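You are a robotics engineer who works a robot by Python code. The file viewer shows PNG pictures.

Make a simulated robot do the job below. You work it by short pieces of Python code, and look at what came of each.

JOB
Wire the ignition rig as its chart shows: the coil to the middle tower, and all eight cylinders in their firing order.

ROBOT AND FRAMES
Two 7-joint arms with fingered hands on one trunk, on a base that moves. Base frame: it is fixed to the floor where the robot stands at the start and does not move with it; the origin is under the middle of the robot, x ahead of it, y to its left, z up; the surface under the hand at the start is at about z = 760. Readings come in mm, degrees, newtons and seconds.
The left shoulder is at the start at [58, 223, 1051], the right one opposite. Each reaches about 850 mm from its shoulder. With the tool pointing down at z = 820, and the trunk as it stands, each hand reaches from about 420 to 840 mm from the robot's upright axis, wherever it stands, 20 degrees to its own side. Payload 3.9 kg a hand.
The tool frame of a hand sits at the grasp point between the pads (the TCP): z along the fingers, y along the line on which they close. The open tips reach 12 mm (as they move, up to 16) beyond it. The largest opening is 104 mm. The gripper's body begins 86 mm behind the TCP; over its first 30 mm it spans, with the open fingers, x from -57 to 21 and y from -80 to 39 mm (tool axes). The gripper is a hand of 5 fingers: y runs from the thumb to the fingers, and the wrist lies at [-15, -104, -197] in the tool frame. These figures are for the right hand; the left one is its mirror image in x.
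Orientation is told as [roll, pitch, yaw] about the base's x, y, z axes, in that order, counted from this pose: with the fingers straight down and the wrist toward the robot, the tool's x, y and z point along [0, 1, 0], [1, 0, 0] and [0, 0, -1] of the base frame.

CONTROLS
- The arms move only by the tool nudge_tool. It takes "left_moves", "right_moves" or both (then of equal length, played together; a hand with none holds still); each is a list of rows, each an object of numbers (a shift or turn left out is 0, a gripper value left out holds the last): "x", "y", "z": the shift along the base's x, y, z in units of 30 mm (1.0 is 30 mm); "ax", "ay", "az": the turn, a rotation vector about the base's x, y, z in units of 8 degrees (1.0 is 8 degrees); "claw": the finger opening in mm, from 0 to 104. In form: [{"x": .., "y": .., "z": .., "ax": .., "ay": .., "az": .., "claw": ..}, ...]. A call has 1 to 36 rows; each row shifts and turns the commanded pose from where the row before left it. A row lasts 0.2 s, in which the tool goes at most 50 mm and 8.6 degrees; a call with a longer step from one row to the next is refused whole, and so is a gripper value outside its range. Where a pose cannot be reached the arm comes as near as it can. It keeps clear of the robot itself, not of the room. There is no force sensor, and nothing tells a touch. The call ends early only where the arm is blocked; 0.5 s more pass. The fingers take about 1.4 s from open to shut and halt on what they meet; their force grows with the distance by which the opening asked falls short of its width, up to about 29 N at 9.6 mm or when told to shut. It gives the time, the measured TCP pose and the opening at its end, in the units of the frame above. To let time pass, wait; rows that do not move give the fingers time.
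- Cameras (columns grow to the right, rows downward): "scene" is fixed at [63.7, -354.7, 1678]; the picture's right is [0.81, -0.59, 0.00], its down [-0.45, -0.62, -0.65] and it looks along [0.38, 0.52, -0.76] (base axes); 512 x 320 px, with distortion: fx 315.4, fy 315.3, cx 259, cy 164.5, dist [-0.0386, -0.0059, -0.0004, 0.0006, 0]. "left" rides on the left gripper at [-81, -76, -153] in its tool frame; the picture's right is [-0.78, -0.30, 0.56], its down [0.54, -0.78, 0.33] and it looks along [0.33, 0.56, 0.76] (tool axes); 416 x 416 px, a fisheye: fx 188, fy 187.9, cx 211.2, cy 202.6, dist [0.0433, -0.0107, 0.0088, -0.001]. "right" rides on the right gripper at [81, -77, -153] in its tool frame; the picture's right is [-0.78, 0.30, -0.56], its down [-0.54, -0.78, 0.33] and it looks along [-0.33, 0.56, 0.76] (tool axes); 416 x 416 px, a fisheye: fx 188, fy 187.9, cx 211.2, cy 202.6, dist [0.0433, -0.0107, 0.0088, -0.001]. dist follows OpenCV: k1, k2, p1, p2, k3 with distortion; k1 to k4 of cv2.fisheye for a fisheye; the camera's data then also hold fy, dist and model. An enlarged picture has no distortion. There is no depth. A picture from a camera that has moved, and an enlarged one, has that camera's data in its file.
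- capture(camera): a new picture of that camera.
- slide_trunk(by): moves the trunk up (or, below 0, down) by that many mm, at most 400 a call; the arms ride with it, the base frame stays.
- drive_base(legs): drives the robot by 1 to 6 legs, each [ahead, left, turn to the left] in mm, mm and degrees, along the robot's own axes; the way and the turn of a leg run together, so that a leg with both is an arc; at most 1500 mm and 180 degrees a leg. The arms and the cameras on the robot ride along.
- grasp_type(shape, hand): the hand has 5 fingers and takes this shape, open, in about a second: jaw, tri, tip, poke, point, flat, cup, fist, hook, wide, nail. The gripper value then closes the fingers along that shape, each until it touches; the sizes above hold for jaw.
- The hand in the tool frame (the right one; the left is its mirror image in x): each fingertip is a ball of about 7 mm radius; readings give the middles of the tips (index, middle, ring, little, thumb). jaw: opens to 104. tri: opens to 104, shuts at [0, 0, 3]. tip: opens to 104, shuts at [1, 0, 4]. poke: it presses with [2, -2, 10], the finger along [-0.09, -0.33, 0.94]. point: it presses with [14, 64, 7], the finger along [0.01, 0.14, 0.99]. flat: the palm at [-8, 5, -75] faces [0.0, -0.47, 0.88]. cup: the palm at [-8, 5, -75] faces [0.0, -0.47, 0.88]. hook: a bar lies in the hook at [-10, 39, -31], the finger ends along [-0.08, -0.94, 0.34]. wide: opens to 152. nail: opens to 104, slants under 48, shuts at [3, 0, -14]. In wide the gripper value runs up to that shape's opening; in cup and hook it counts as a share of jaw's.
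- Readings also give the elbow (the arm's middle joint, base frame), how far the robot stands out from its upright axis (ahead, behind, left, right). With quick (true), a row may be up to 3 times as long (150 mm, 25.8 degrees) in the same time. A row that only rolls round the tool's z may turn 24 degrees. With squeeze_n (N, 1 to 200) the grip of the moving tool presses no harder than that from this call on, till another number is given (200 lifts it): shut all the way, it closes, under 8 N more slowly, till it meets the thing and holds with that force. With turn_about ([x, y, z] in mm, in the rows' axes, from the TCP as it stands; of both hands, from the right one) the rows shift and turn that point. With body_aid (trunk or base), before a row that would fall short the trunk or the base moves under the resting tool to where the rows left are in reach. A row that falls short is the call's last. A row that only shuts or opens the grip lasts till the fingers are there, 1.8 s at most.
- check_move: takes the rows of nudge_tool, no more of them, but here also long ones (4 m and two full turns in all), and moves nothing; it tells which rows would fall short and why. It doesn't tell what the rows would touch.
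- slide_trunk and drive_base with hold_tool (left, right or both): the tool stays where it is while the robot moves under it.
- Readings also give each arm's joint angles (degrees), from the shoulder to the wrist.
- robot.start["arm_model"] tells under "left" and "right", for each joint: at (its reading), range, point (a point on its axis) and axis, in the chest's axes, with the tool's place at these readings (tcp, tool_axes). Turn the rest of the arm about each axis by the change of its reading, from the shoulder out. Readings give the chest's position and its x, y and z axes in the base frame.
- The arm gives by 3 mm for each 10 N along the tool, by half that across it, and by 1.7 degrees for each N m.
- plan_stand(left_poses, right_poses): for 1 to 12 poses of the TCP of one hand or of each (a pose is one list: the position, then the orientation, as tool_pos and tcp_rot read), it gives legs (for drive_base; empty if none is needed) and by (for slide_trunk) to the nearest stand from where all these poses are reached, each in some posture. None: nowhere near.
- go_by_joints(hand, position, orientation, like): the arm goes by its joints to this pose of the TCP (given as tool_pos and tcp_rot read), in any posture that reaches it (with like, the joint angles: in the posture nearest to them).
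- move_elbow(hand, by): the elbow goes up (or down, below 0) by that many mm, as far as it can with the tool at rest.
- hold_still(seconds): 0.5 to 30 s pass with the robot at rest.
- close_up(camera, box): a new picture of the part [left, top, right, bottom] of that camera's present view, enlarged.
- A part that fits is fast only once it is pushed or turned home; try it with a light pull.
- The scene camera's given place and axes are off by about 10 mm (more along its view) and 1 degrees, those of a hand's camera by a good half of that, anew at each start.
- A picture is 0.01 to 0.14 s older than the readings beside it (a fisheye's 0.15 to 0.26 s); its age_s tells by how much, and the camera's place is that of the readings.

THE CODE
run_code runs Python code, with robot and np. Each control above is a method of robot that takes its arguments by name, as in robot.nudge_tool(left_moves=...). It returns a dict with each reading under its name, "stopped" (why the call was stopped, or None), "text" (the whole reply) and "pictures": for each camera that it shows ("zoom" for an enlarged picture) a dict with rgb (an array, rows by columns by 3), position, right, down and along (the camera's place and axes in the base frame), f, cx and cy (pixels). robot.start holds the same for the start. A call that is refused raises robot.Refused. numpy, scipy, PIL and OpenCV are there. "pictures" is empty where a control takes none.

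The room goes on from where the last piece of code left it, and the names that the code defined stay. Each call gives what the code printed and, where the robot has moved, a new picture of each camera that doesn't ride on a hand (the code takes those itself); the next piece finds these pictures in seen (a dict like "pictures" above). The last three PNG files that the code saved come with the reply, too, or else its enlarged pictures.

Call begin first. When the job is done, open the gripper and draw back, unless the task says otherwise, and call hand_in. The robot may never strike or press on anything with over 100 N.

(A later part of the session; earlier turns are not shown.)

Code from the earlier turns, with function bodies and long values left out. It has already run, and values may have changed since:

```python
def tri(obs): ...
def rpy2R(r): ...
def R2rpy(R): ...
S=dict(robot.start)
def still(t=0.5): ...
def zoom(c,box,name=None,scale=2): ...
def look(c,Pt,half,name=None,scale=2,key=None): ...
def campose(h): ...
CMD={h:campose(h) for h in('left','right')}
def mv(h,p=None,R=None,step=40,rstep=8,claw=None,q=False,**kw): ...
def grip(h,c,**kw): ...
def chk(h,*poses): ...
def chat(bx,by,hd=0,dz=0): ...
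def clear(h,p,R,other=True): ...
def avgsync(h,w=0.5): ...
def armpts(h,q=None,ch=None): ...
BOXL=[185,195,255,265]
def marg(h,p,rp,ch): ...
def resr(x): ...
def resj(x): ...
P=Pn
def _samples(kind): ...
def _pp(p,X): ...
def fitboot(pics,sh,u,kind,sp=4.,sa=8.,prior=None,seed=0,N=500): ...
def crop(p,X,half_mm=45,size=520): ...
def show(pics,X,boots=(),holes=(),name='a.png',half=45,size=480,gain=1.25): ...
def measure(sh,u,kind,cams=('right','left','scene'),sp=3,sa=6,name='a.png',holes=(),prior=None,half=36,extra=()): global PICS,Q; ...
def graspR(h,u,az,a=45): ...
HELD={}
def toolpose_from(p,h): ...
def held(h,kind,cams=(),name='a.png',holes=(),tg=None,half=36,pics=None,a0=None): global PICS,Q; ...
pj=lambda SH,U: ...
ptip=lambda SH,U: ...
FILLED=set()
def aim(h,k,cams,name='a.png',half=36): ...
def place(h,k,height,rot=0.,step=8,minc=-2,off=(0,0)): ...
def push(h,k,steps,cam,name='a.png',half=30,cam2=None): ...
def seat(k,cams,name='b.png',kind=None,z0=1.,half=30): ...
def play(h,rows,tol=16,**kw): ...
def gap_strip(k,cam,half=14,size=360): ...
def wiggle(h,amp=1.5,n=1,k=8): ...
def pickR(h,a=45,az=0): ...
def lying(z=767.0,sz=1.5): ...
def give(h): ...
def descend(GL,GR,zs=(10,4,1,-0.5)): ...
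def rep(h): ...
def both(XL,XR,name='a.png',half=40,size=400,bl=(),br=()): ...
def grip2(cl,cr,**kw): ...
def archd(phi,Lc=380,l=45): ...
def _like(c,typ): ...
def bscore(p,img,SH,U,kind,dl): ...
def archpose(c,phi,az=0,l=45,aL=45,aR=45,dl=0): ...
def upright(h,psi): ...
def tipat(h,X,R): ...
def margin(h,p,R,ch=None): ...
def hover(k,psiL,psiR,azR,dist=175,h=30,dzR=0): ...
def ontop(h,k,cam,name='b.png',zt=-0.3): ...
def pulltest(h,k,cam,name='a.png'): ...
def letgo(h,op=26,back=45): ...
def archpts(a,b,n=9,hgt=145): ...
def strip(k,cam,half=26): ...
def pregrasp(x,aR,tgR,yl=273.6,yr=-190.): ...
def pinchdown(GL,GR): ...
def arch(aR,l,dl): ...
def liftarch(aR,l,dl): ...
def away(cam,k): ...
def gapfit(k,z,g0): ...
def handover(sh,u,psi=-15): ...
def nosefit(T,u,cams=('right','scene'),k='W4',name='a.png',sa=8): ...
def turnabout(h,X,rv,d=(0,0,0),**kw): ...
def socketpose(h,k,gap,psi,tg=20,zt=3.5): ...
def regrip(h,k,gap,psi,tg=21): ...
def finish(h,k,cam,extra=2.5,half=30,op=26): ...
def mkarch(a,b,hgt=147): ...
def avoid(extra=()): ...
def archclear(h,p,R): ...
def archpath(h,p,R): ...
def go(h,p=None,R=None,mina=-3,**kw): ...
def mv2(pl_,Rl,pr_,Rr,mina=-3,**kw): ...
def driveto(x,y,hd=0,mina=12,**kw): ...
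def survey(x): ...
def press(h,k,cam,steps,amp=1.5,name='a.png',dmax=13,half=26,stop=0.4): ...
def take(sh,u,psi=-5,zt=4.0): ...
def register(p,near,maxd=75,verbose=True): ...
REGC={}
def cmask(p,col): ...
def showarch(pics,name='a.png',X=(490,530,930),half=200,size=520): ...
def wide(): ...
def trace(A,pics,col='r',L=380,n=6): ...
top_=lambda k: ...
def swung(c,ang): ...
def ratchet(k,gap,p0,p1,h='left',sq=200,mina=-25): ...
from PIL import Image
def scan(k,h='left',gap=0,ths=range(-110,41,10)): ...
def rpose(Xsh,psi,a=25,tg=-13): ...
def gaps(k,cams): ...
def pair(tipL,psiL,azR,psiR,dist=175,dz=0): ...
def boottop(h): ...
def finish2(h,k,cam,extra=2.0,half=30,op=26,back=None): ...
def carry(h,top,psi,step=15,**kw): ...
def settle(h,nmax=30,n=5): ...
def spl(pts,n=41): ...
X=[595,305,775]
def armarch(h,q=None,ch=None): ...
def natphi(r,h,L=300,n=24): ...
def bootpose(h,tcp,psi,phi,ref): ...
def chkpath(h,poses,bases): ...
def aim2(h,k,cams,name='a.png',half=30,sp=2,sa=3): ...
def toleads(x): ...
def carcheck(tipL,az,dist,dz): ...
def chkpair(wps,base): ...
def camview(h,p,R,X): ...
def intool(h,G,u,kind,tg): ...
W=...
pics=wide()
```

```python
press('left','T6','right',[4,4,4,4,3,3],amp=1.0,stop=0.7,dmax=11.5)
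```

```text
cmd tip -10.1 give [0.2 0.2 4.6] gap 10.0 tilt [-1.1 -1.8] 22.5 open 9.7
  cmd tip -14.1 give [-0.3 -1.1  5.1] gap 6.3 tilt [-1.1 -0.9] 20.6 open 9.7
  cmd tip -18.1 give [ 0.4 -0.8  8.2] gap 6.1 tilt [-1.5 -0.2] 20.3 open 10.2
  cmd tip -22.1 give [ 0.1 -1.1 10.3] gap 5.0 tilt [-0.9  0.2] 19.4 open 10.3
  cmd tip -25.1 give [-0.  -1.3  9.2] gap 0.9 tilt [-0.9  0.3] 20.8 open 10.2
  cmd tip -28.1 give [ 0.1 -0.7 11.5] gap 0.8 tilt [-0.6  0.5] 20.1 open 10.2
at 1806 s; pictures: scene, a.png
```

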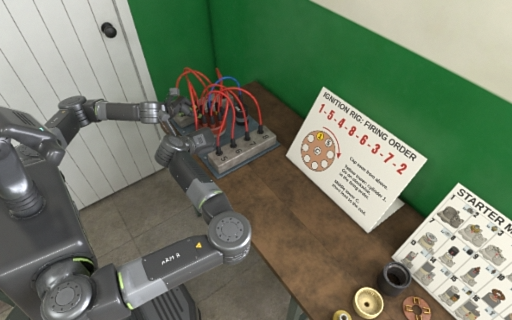

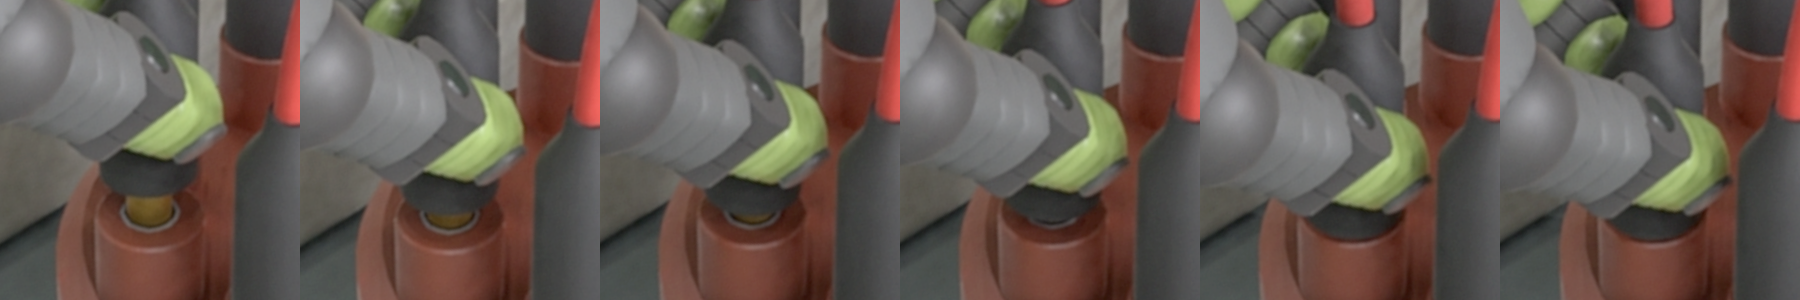

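```python
g=give('left'); press('left','T6','right',[-(g[2]-1.0),-3.5,2.5],amp=0,stop=-9,half=30); b=np.array(Image.open('a.png'))
FILLED.add('T6'); grip('left',20.5)
mv('left',CMD['left'][0]+[-18.5,7.7,4],step=5,q=True); go('left',CMD['left'][0]+[-26,11,18],step=10,minc=-3,mina=-12,q=True); avgsync('left',0.6); still(0.5)
Image.fromarray(np.hstack([b,strip('T6','right',30),strip('T6','scene',30)])).save('a.png')
for k in('T6','T5','T7'): gaps(k,['right','scene'])
```

```text
cmd tip -17.6 give [-0.3 -1.   2. ] gap -0.4 tilt [-0.6 -0.2] 20.9 open 10.2
  cmd tip -14.1 give [ 0.1 -1.2  0. ] gap -0.5 tilt [-0.7 -0.4] 21.8 open 10.2
  cmd tip -16.6 give [ 0.2 -1.1  1.9] gap 17.9 tilt [ 0.1 -1. ] 19.9 open 10.0
left open 23.0 [[0.8, 16.4, 4.4], [8.1, -2.1, -59.6], [-0.8, -18.9, 1.6]]
T6 right [-0.6  0.5  0. ] 35.2
T6 scene [-0.  -0.   0.9] 24.1
T5 right [-0.4  0.3 -0.5] 41.2
T5 scene [-0.1 -0.   1.1] 26.8
T7 right [-0.2  0.1 -0.4] 26.6
T7 scene [ 0.2 -0.1  0.5] 16.0
at 1814 s; pictures: scene, a.png
```

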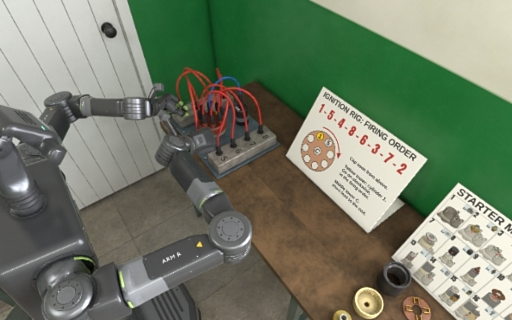

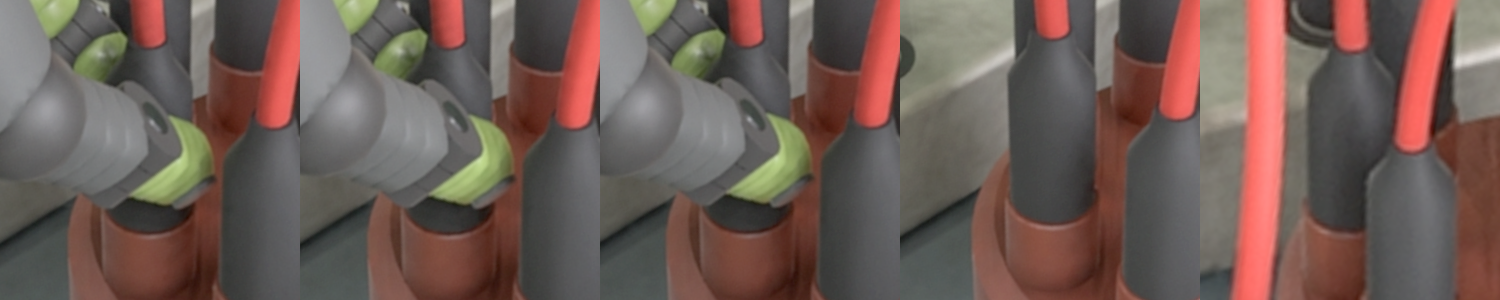

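```python
go('left',[360,575,935],step=15,q=True); go('left',[335,640,930],rpy2R([-45,0,35]),step=20,q=True)
driveto(-215,258,hold_tool='both'); avgsync('left',1); avgsync('right',1); print(S['trunk travel left (down, up)'],S['stands out'])
for dz in(0,-80,-150):
    print(dz,'L',[margin('left',np.array([299,525,z]),rpy2R([-45,0,ps]),chat(-215,258,0,dz)) for z in(620,585) for ps in(45,60,75)],'R',[margin('right',np.array([272,495,z]),rpy2R([45,0,ps]),chat(-215,258,0,dz)) for z in(740,660,620) for ps in(-10,-30)])
held('right','plug',['left'],a0=45,half=44)
for top,ps in(([305,420,900],-12),([275,465,800],-18),([272,490,720],-22),([272,500,660],-25)):
    R=upright('right',ps); p=tipat('right',np.array(top,float)-[0,0,68.5],R); print(top,p.round(),clear('right',p,R)[:2],chk('right',(p,R))[:100])
```

```text
base [-218.9, 261.4, -0.0] [333.1 642.8 930.3] [350.6 392.8 930.9]
[-175.0, 217.0] [603.0, 424.0, 616.0, 349.0]
0 L [39, 37, 37, 43, 39, 36] R [3, 5, -23, 3, -35, 1]
-80 L [27, 25, 26, 32, 30, 31] R [12, 7, 3, 5, -7, 4]
-150 L [18, 16, 18, 22, 20, 22] R [20, 9, 11, 7, 6, 6]
right held a=45.9 side=-1.4 grip=16.9 axis pt [-1.3 -0.9  0.8] sh [350.1 392.3 912.5] u [0.025, -0.015, -1.0] [24.1, 21.7]
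[305, 420, 900] [306. 420. 877.] [(76, 'index', 'bankR'), (103, 'littleK', 'table')] every row is in reach
[275, 465, 800] [276. 465. 777.] [(26, 'index', 'table'), (74, 'indexK', 'bankR')] every row is in reach
[272, 490, 720] [273. 490. 697.] [(18, 'indexK', 'table'), (88, 'indexK', 'bankR')] every row is in reach
[272, 500, 660] [273. 500. 637.] [(46, 'palm', 'table'), (116, 'palm', 'bankR')] every row is in reach
at 1820 s; pictures: scene, a.png
```

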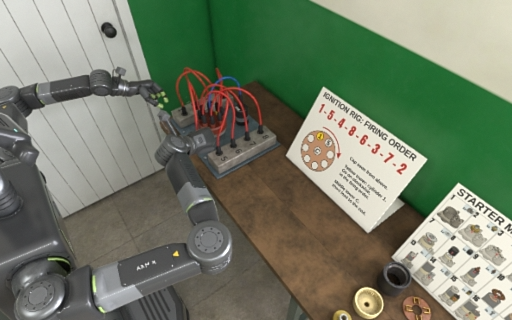

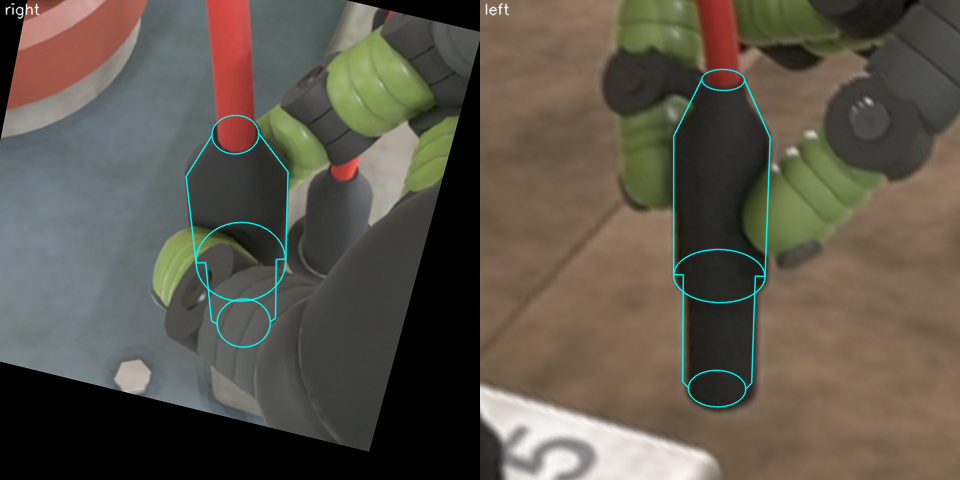

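```python
for top,ps in(([305,420,900],-12),([275,465,800],-18),([272,490,720],-22)): carry('right',top,ps,step=12)
still(0.5); print(S['right_opening']); held('right','plug',['left'],a0=45,half=44,name='b.png')
pics=wide(); showarch(pics,X=(350,510,840),half=200)
```

```text
12.8
right held a=46.9 side=-0.1 grip=18.9 axis pt [-1.   0.   1.1] sh [271.  490.3 676.5] u [0.025, 0.01, -1.0] [27.3, 23.7]
at 1826 s; pictures: scene, b.png, a.png
```

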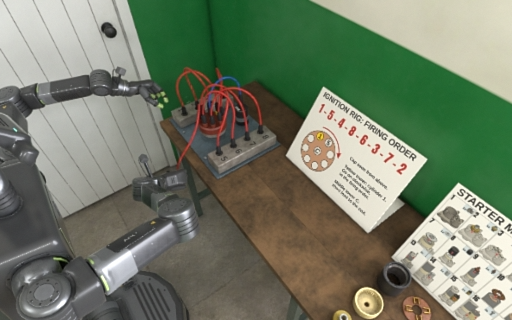

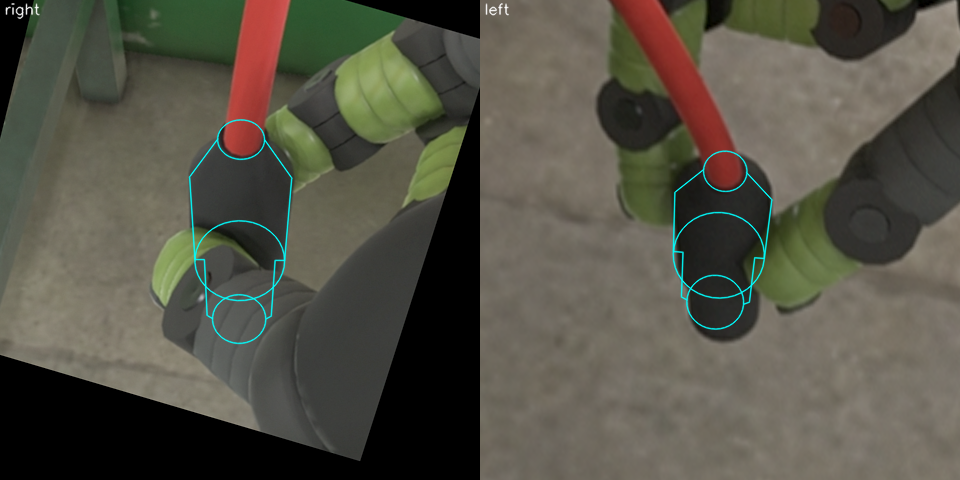

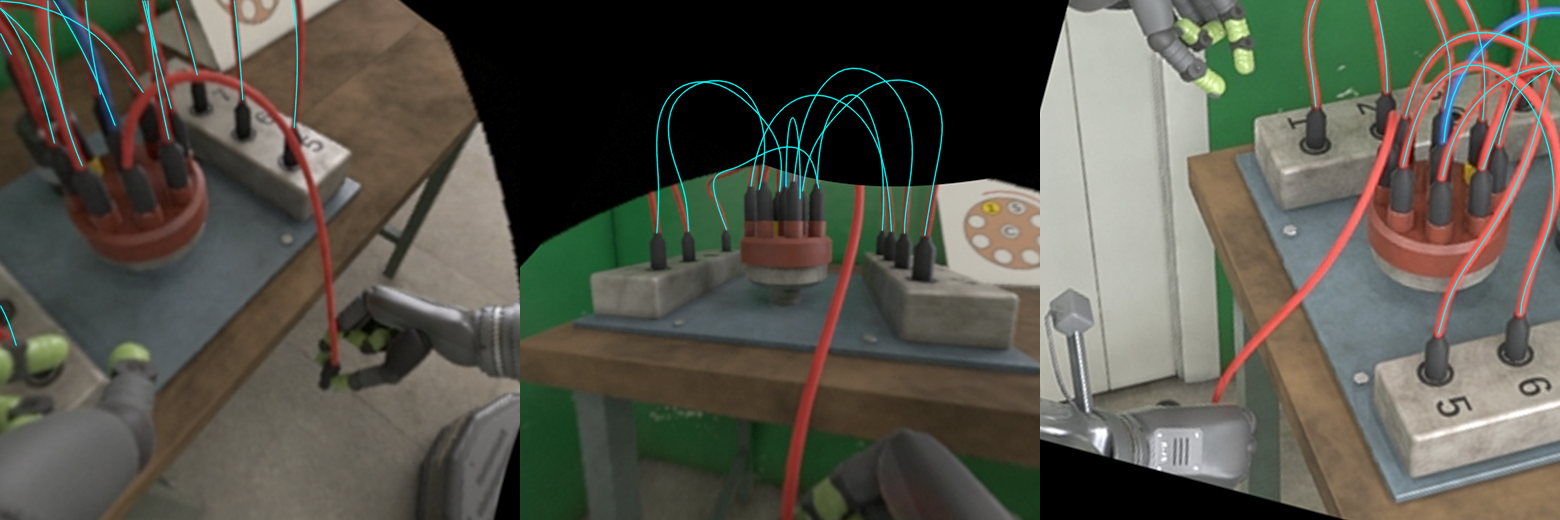

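```python
carry('right',[278,515,665],-25,step=8); still(0.5); print(S['right_opening'],give('right'))
grip('right',45); still(1.0)
go('right',CMD['right'][0]+[-30,-60,15],step=12,q=True); go('right',[250,400,690],rpy2R([55,0,-10]),step=20,q=True); still(2.0)
go('left',[270,630,830],rpy2R([-45,0,45]),step=20,q=True); go('left',[245,615,740],rpy2R([-45,0,55]),step=20,q=True); still(1.0)
X=[300,525,600]
Q=show([look('left',X,45),look('right',X,45),look('scene',X,30)],X,half=100,size=500)
pics=wide(); showarch(pics,X=(370,520,830),half=200,name='b.png')
```

```text
12.8 [0.8 0.2 1.8]
right open 44.0 [[-0.1, 29.2, 4.1], [-7.5, -2.8, -47.9], [-0.2, -30.0, 2.5]]
Traceback (most recent call last):
  File "code261", line 3, in <module>
    go('right',CMD['right'][0]+[-30,-60,15],step=12,q=True); go('right',[250,400,690],rpy2R([55,0,-10]),step=20,q=True); still(2.0)
                                                             ~~^^^^^^^^^^^^^^^^^^^^^^^^^^^^^^^^^^^^^^^^^^^^^^^^^^^^^^^^
  File "code104", line 21, in go
    return _go(h,p,R,**kw)
  File "code23", line 35, in go
    if 'every row' not in t: raise Exception(t)
                             ^^^^^^^^^^^^^^^^^^
Exception: right hand would fall short: row 1, 2 (row 1: joint 3, 5 at its end (1 is at the shoulder); short by 5.0 mm and 2.0 degrees; another posture of the arm reaches the last pose; with body_aid the robot looks for a place from which the rows are in reach)
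at 1833 s; pictures: scene
```

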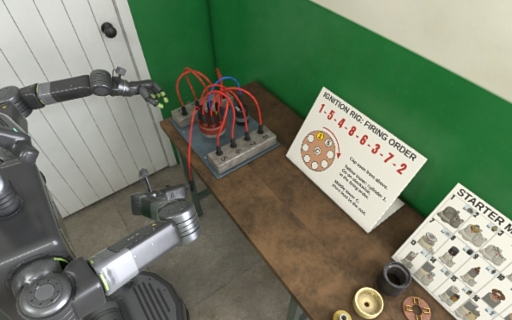

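```python
print(S['right_joint angles'],CMD['right'][0],R2rpy(CMD['right'][1]))
for p_,r_ in(([255,420,690],[45,0,-25]),([255,420,720],[42,0,-25]),([255,410,690],[40,0,-20]),([260,400,760],[45,0,-18]),([255,400,700],[35,0,-10]),([265,400,800],[45,0,-12])):
    p,R=np.array(p_,float),rpy2R(r_); print(p_,r_,camview('right',p,R,[300,525,580]),clear('right',p,R)[0],chk('right',(p,R))[:90])
X=[300,525,600]
Q=show([look('left',X,45),look('right',X,55),look('scene',X,30)],X,half=100,size=500)
```

```text
[84.3, -10.5, -124.3, 87.3, -164.9, 72.6, -6.7] [248.  455.  658.8] [ 43.1  -0.1 -25. ]
[255, 420, 690] [45, 0, -25] ('cam', [164.0, 406.0, 856.0], 'az 41 el 57 d 330 offaxis 23 selfocc 37') (38, 'indexK', 'table') every row is in reach
[255, 420, 720] [42, 0, -25] ('cam', [168.0, 414.0, 888.0], 'az 40 el 61 d 353 offaxis 23 selfocc 36') (37, 'indexK', 'table') every row is in reach
[255, 410, 690] [40, 0, -20] ('cam', [171.0, 402.0, 859.0], 'az 44 el 57 d 332 offaxis 23 selfocc 47') (33, 'indexK', 'table') every row is in reach
[260, 400, 760] [45, 0, -18] ('cam', [171.0, 375.0, 926.0], 'az 49 el 60 d 398 offaxis 23 selfocc 32') (39, 'index', 'table') every row is in reach
[255, 400, 700] [35, 0, -10] ('cam', [176.0, 392.0, 872.0], 'az 47 el 58 d 344 offaxis 22 selfocc 47') (26, 'indexK', 'table') every row is in reach
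[265, 400, 800] [45, 0, -12] ('cam', [180.0, 366.0, 966.0], 'az 53 el 63 d 434 offaxis 23 selfocc 26') (48, 'index', 'table') every row is in reach
at 1834 s; pictures: scene, a.png
```

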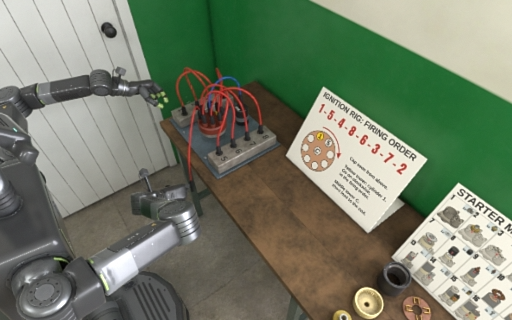

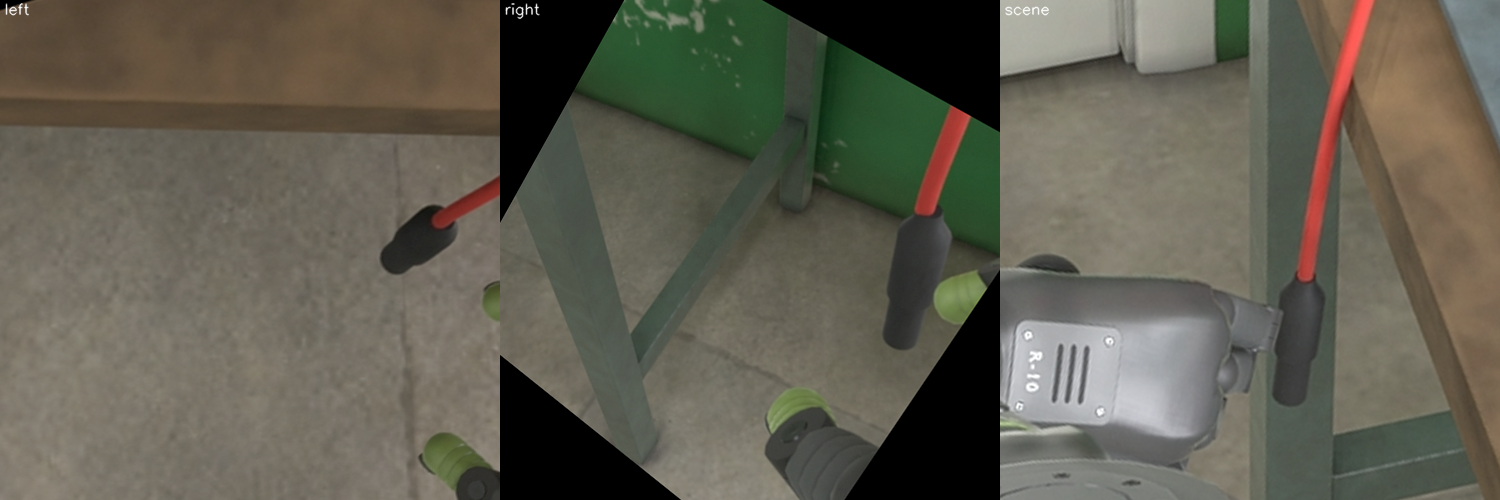

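```python
go('right',[243,425,680],rpy2R([42,0,-25]),step=10,q=True); go('right',[250,370,700],rpy2R([42,0,-22]),step=15,q=True)
go('left',[270,600,830],rpy2R([-45,0,45]),step=20,q=True); go('left',[245,545,740],rpy2R([-45,0,55]),step=20,q=True); still(2.0)
X=[303,455,620]
Q=show([look('left',X,45),look('right',X,45),look('scene',X,30)],X,half=100,size=500)
pics=wide(); showarch(pics,X=(370,500,830),half=200,name='b.png')
```

```text
at 1842 s; pictures: scene, a.png, b.png
```

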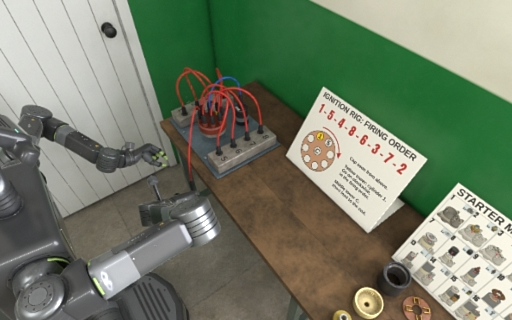

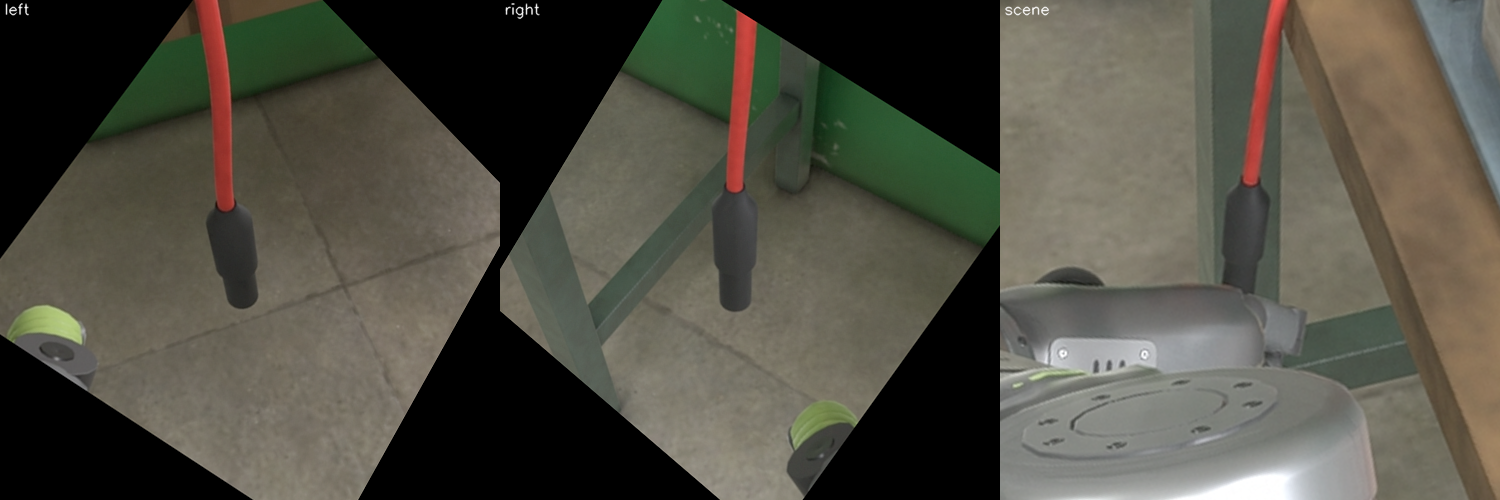

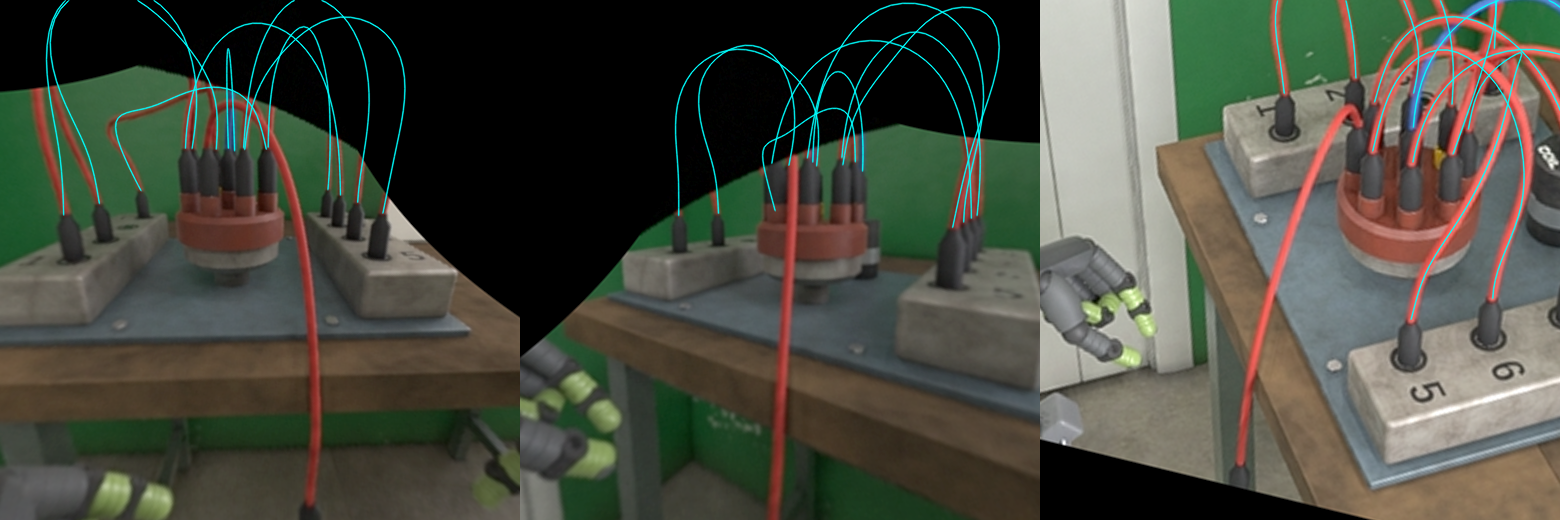

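```python
T0,e0=tri([(Q[0],(225,208)),(Q[1],(236,188)),(Q[2],(251,183))]); T1_,e1=tri([(Q[0],(243,300)),(Q[1],(236,303))]); print(T0,e0,T1_,e1,np.linalg.norm(T1_-T0))
u=(T1_-T0)/np.linalg.norm(T1_-T0); sh,u=measure(T0+41.5*u,u,'plug',cams=('left','right'),half=50)
def approach(sh,u,psi):
    Rg=graspR('left',u,psi); pg=sh-21*u-Rg@[0,0,3.5]
    go('left',pg-Rg[:,2]*55,Rg,step=20,claw=34,q=True); still(0.5); avgsync('left',0.6)
    sh,u=measure(sh,u,'plug',cams=('left','right'),half=50,sp=2,sa=3)
    Rg=graspR('left',u,psi); pg=sh-21*u-Rg@[0,0,3.5]
    go('left',pg-Rg[:,2]*20,Rg,step=12,minc=5,claw=30,q=True); go('left',pg,step=8,minc=5,q=True); still(0.5); print(give('left'))
    sh,u=measure(sh,u,'plug',cams=('left','right'),half=45,sp=1.5,sa=3)
    t,R=campose('left'); g=R.T@(sh-21*u-t); print('in tool',g,S['left_fingertips'][0],S['left_fingertips'][4]); return sh,u,g
Rg=graspR('left',u,65); pg=sh-21*u-Rg@[0,0,3.5]; print(clear('left',pg,Rg)[:3],clear('left',pg-55*Rg[:,2],Rg)[:2])
sh,u,g=approach(sh,u,65)
```

```text
[306.1 463.2 650.9] [0.5199367717436222, 0.6279468637206248, 0.2713321784692196] [299.3 459.2 580.8] [0.6717444766976988, 0.671744476697705] 70.51881139006892
boot [301.2 461.  614. ] [-0.102, -0.05, -0.994] [44.4, 26.4]
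[(28, 'wrist', 'other camera'), (47, 'palm', 'table'), (106, 'index', 'cap')] [(32, 'wrist', 'other camera'), (53, 'indexK', 'table')]
boot [300.6 460.8 611.3] [-0.148, -0.076, -0.986] [31.1, 34.1]
[ 2.3 -0.9 -1.5]
boot [300.3 460.3 611.8] [-0.138, -0.074, -0.988] [35.8, 24.9]
in tool [ 0.7 -1.   1.1] [0.2, 20.9, 3.9] [-0.1, -22.4, 2.9]
at 1847 s; pictures: scene, a.png
```

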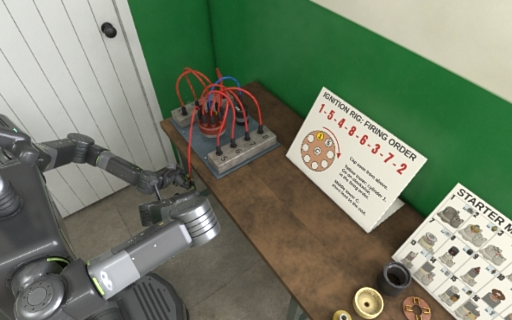

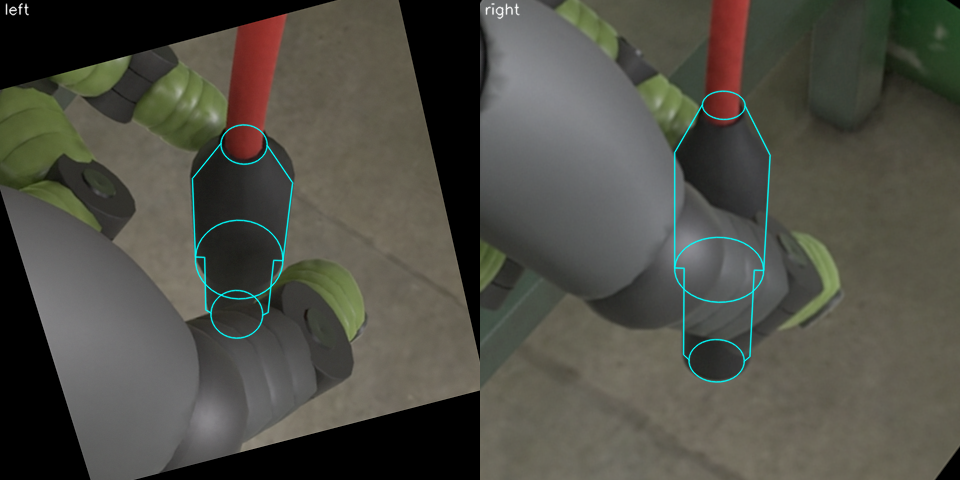

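```python
mv('left',CMD['left'][0]-2.2*CMD['left'][1][:,2],step=3,q=True); still(0.5)
grip('left',0); still(0.5); HELD['left']=dict(tg=21); held('left','plug',['right'],a0=45,half=48,name='b.png')
carry('left',[282,490,690],62,step=10); carry('left',[275,560,715],55,step=12); carry('left',[278,640,690],48,step=12); still(0.5)
held('left','plug',['right'],a0=45,half=48,name='b.png'); print(S['left_opening'],clear('left',*CMD['left'])[:2])
pics=wide(); showarch(pics,X=(370,590,830),half=200)
```

```text
left open 13.3 [[-0.7, 11.8, 2.6], [7.7, -3.0, -52.6], [-0.7, -13.5, 2.1]]
left held a=44.5 side=-0.9 grip=22.1 axis pt [-0.6 -0.7  2.6] sh [300.8 459.8 611.6] u [-0.16, -0.087, -0.983] [23.6, 23.5]
left held a=45.5 side=0.5 grip=19.6 axis pt [ 0.4 -3.3  1.7] sh [277.2 638.1 649.4] u [0.025, 0.007, -1.0] [19.2, 32.9]
13.2 [(38, 'indexK', 'table'), (105, 'indexK', 'bankL')]
at 1856 s; pictures: scene, b.png, a.png
```

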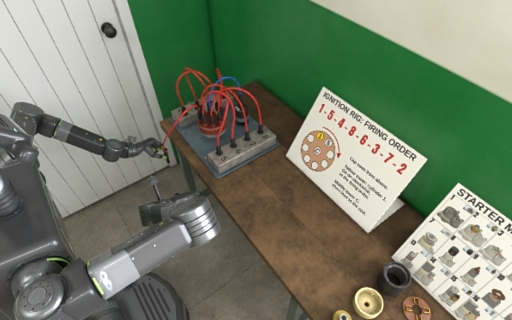

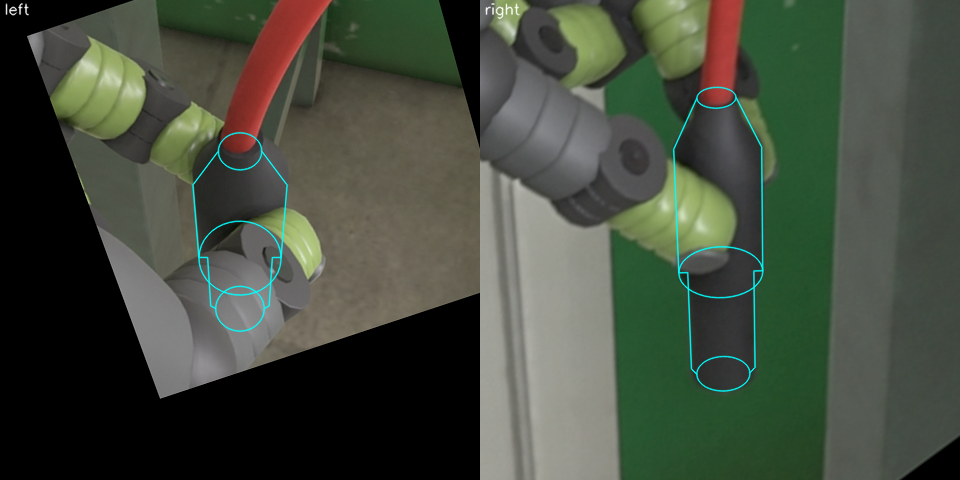

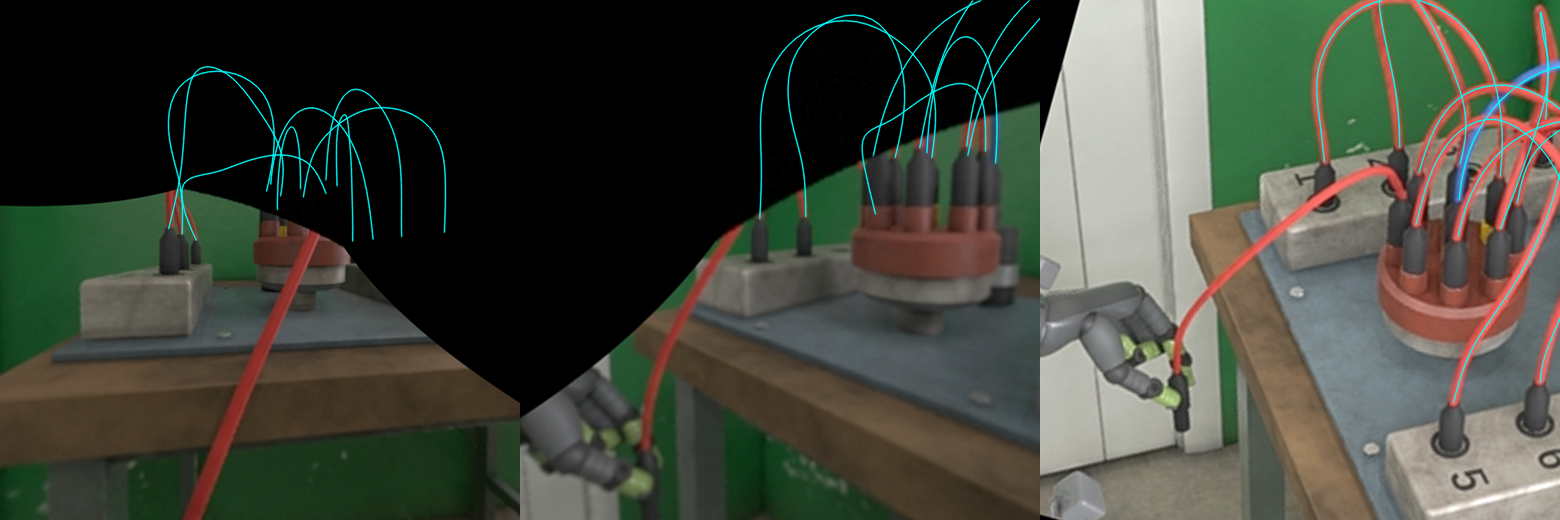

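```python
carry('left',[296,645,660],50,step=6); still(0.5); print(give('left'),clear('left',*CMD['left'])[:2],S['left_opening'])
grip('left',40); still(1.5)
go('left',CMD['left'][0]-55*CMD['left'][1][:,2],step=10,q=True)
p,R=np.array([250,500,700.]),rpy2R([42,0,-22]); print(chk('right',(p,R))[:80]); go('right',p,R,step=20,q=True); still(1.5)
X=[303,630,620]
Q=show([look('left',X,60),look('right',X,45),look('scene',X,30)],X,half=100,size=500)
```

```text
[ 0.1 -1.6 -0.5] [(44, 'indexK', 'table'), (106, 'indexK', 'bankL')] 13.2
left open 41.9 [[-0.3, 27.2, 4.4], [9.4, -4.6, -47.1], [-1.1, -27.6, 2.8]]
every row is in reach
at 1867 s; pictures: scene, a.png
```

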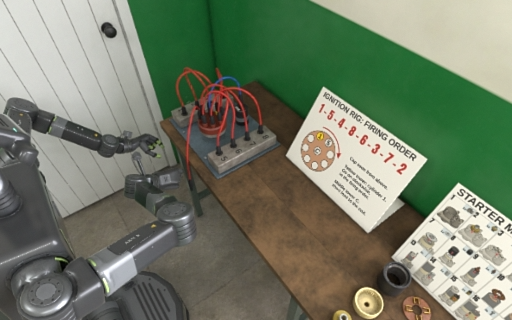

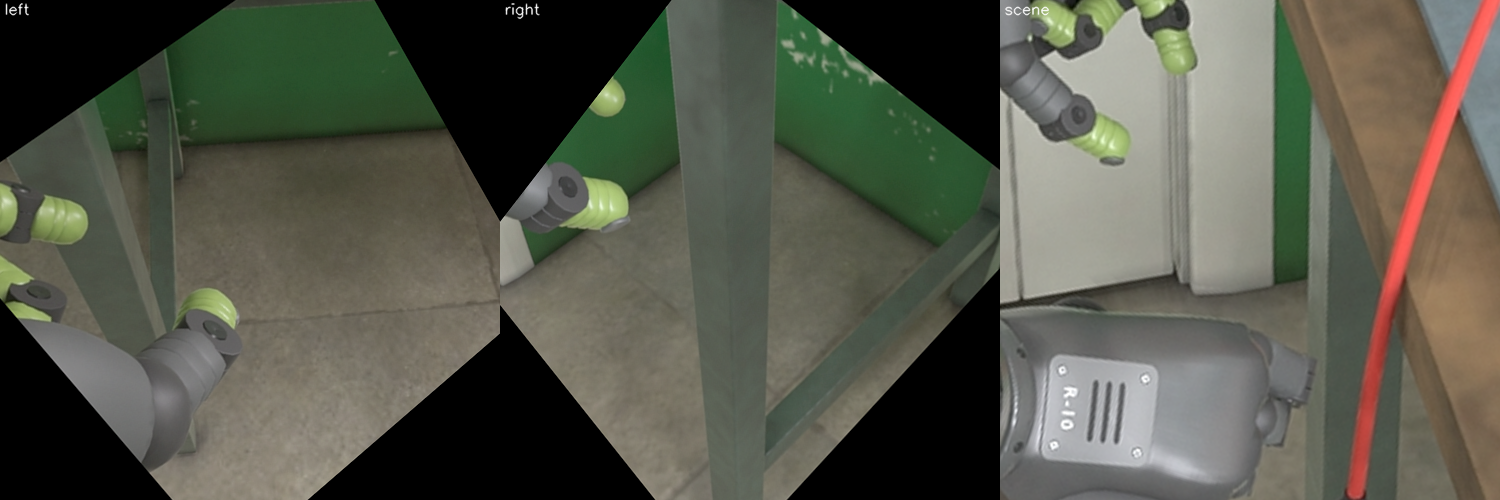

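```python
go('right',[235,470,700],step=12,q=True); go('right',[250,345,720],rpy2R([42,0,-15]),step=20,q=True)
go('left',[245,560,730],rpy2R([-45,0,60]),step=20,q=True); still(1.5)
sh,u=measure([301,470,612],[-0.1,-0.05,-0.99],'plug',cams=('left','right','scene'),half=70,sp=9,sa=6)
```

```text
Traceback (most recent call last):
  File "code267", line 1, in <module>
    go('right',[235,470,700],step=12,q=True); go('right',[250,345,720],rpy2R([42,0,-15]),step=20,q=True)
                                              ~~^^^^^^^^^^^^^^^^^^^^^^^^^^^^^^^^^^^^^^^^^^^^^^^^^^^^^^^^
  File "code104", line 21, in go
    return _go(h,p,R,**kw)
  File "code23", line 35, in go
    if 'every row' not in t: raise Exception(t)
                             ^^^^^^^^^^^^^^^^^^
Exception: right hand would fall short: row 2 (row 2: joint 3, 5 at its end (1 is at the shoulder); short by 18.0 mm and 1.0 degrees; another posture of the arm reaches the last pose; with body_aid the robot looks for a place from which the rows are in reach)
at 1868 s; pictures: scene
```

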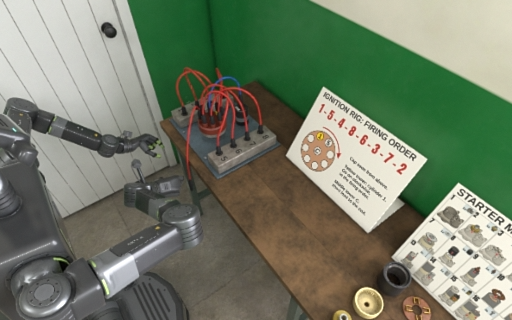

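```python
print(S['right_joint angles'])
for p_,r_ in(([250,365,720],[42,0,-22]),([250,370,700],[42,0,-22]),([255,365,720],[35,0,-25])):
    p,R=np.array(p_,float),rpy2R(r_); t=chk('right',(p,R)); print(t[:60])
    if 'every row' in t: go('right',p,R,step=20,q=True); break
go('left',[245,560,730],rpy2R([-45,0,60]),step=20,q=True); still(1.5)
sh,u=measure([301,470,612],[-0.1,-0.05,-0.99],'plug',cams=('left','right','scene'),half=70,sp=9,sa=6)
```

```text
[83.7, -7.9, -115.0, 92.3, -164.1, 75.8, -17.5]
every row is in reach
boot [301.9 474.5 604.7] [-0.105, -0.046, -0.993] [41.2, 37.5, 23.3]
at 1873 s; pictures: scene, a.png
```

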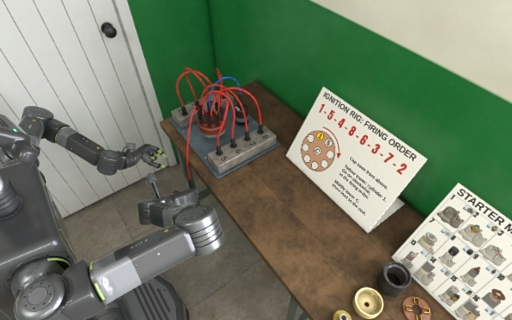

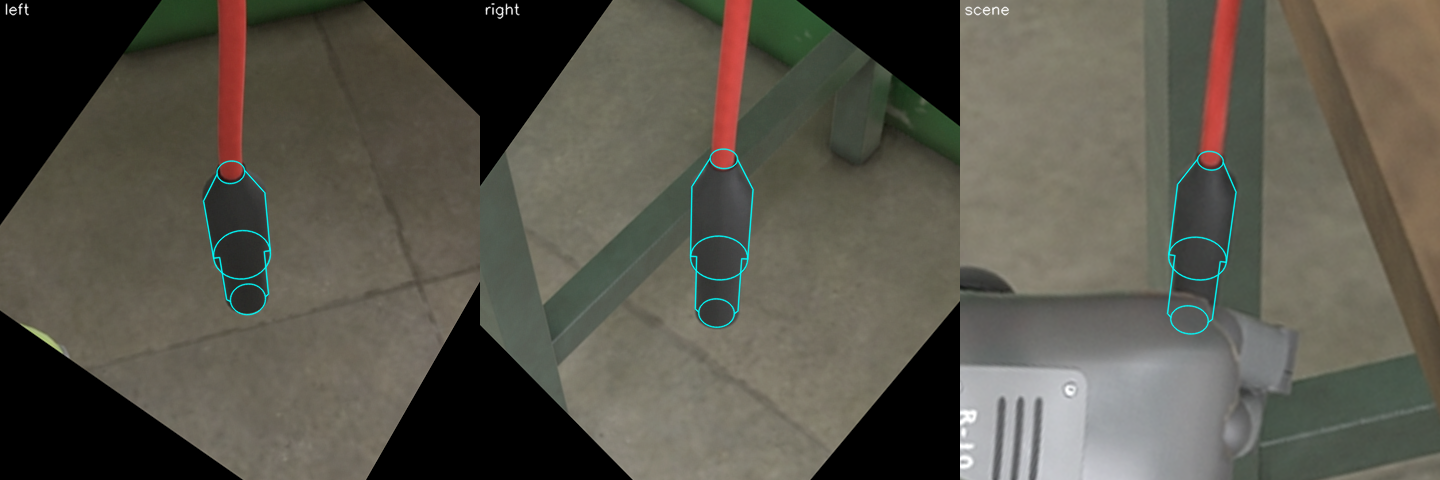

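```python
for psi in(80,74,68):
    Rg=graspR('left',u,psi); pg=sh-21*u-Rg@[0,0,3.5]; c=min(clear('left',pg,Rg)[0],clear('left',pg-55*Rg[:,2],Rg)[0]); t=chk('left',(pg-55*Rg[:,2],Rg),(pg,Rg)); print(psi,c,t[:50])
    if c[0]>14 and 'every row' in t: break
sh,u,g=approach(sh,u,psi)
```

```text
80 (1, 'wrist', 'other thumbK') every row is in reach
74 (19, 'wrist', 'other thumbK') every row is in reach
boot [300.3 473.2 606.7] [-0.095, -0.044, -0.995] [28.2, 43.6]
[ 0.5  1.8 -0.3]
boot [300.3 473.6 608.6] [-0.138, -0.077, -0.987] [36.8, 16.8]
in tool [-1.6 -0.5  2.4] [-0.3, 22.4, 4.7] [0.2, -23.5, 2.6]
at 1877 s; pictures: scene, a.png
```

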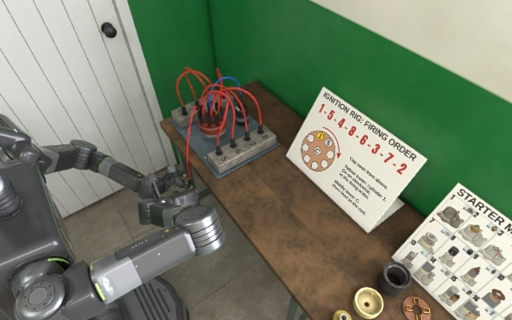

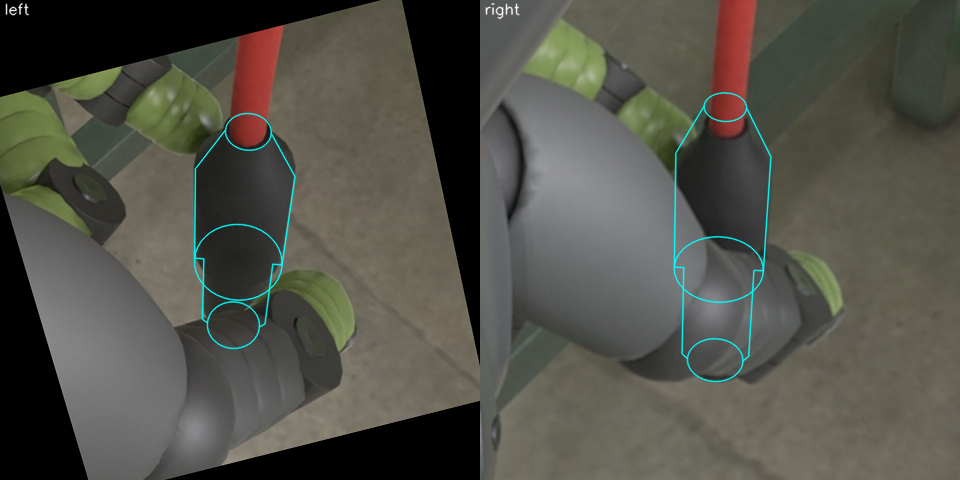

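```python
grip('left',0); still(0.5); HELD['left']=dict(tg=21); held('left','plug',['right'],a0=45,half=48,name='b.png')
carry('left',[282,500,700],66,step=10); carry('left',[275,545,790],55,step=12); carry('left',[275,590,870],40,step=12); still(0.5)
print(S['left_opening'])
for p_,r_ in(([255,380,790],[42,0,-22]),([275,370,860],[48,0,-10]),([300,340,930],[55,0,10]),([305,325,960],[60,0,22])):
    go('right',p_,rpy2R(r_),step=25,q=True); print(S['right_joint angles'])
held('left','plug',['right'],a0=45,half=48,name='b.png')
pics=wide(); showarch(pics,X=(400,590,930),half=200)
```

```text
left open 8.9 [[-2.2, 10.5, 4.2], [8.7, -2.4, -51.7], [0.1, -13.3, 1.8]]
left held a=43.8 side=-3.6 grip=21.2 axis pt [-3.6 -4.   5.5] sh [302.8 468.8 607.5] u [-0.13, -0.091, -0.987] [24.7, 26.5]
11.0
[105.0, 5.0, -119.0, 113.1, -153.8, 72.7, -10.8]
[112.9, 17.1, -117.0, 116.6, -156.5, 53.4, -17.9]
[117.7, 30.7, -116.7, 108.5, -141.8, 14.9, -44.6]
[128.7, 26.3, -132.3, 98.7, -136.1, -14.9, -44.6]
left held a=45.5 side=-3.1 grip=20.7 axis pt [ 1.1 -4.4  0.7] sh [271.  594.9 825.8] u [0.026, -0.019, -0.999] [8.4, 44.1]
at 1892 s; pictures: scene, b.png, a.png
```

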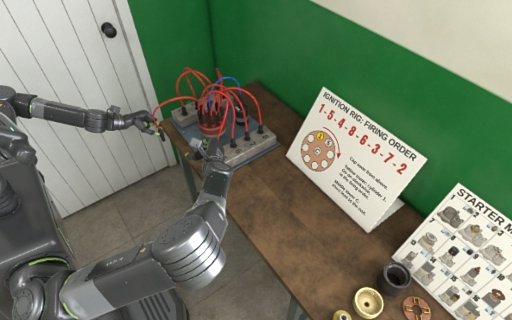

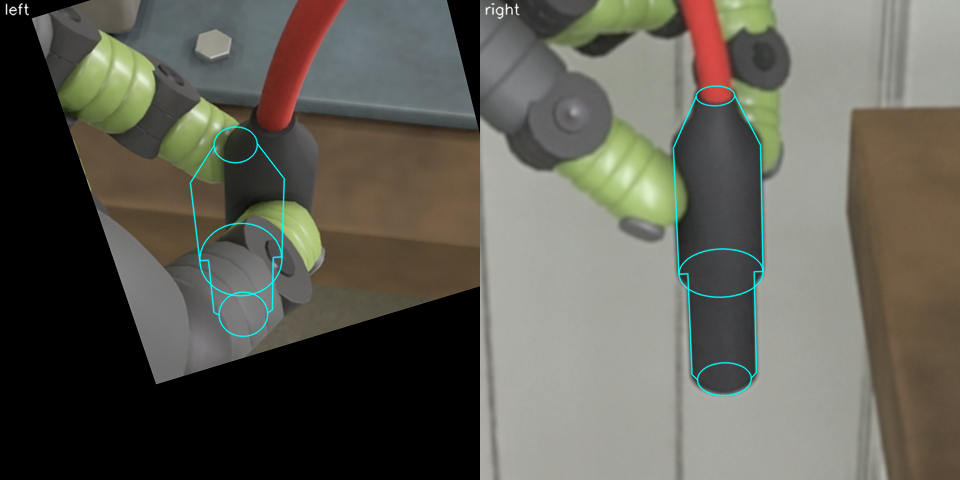

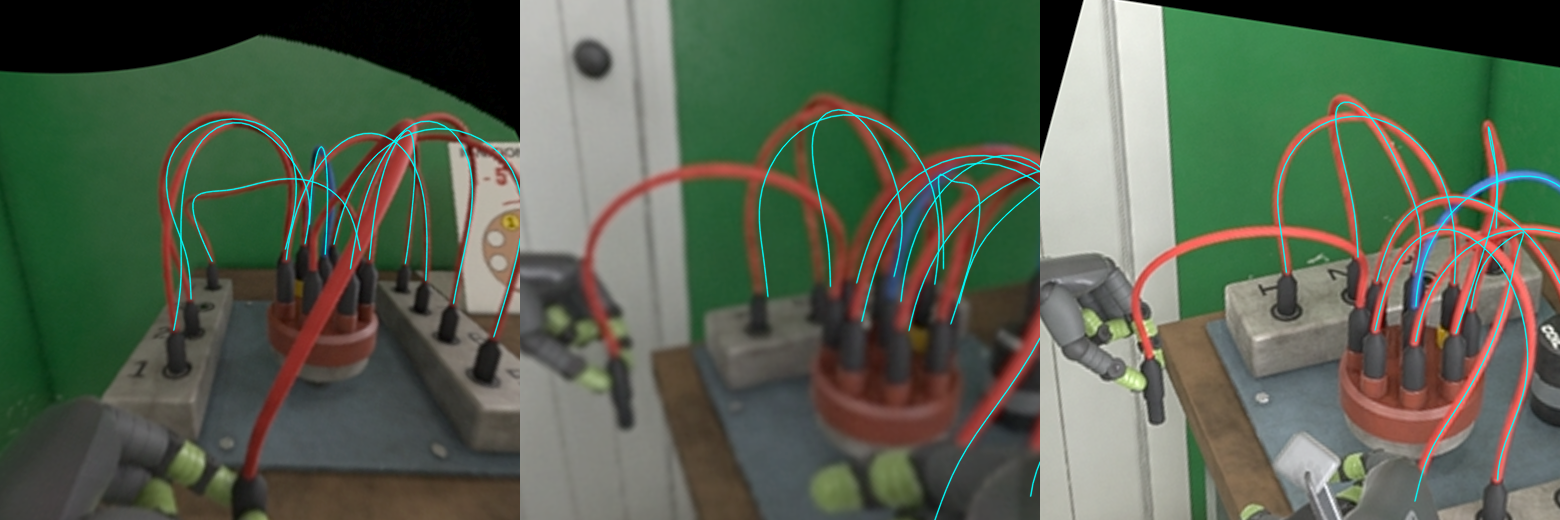

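```python
still(1.0); own=zoom('left',BOXL); t,R=toolpose_from(own,'left'); X=t+[0,0,-8]
pics=[own,look('right',X,35),look('scene',X,27)]
sh,u,sc=fitboot(pics,[276,590,826],[0.02,-0.02,-1],'plug',4,5,N=400); g=t+R@[0,0,3.]; al=(sh-g)@u; print(sh,u.round(2),sc,'grip',al,'axis pt',R.T@(sh-al*u-t),'ut',R.T@u,S['left_opening'],S['left_fingertips'][0],S['left_fingertips'][4])
show(pics,sh-8*u,[(sh,u,'plug')],half=40)
```

```text
[279.2 590.7 824.6] [ 0.  0. -1.] [23.7, 34.3, 27.8] grip 21.376754333957795 axis pt [-4.7 -1.2  7.8] ut [ 0.7 -0.   0.7] 11.0 [-1.1, 9.7, 4.3] [-1.3, -13.8, 1.9]
at 1893 s; pictures: scene, a.png
```

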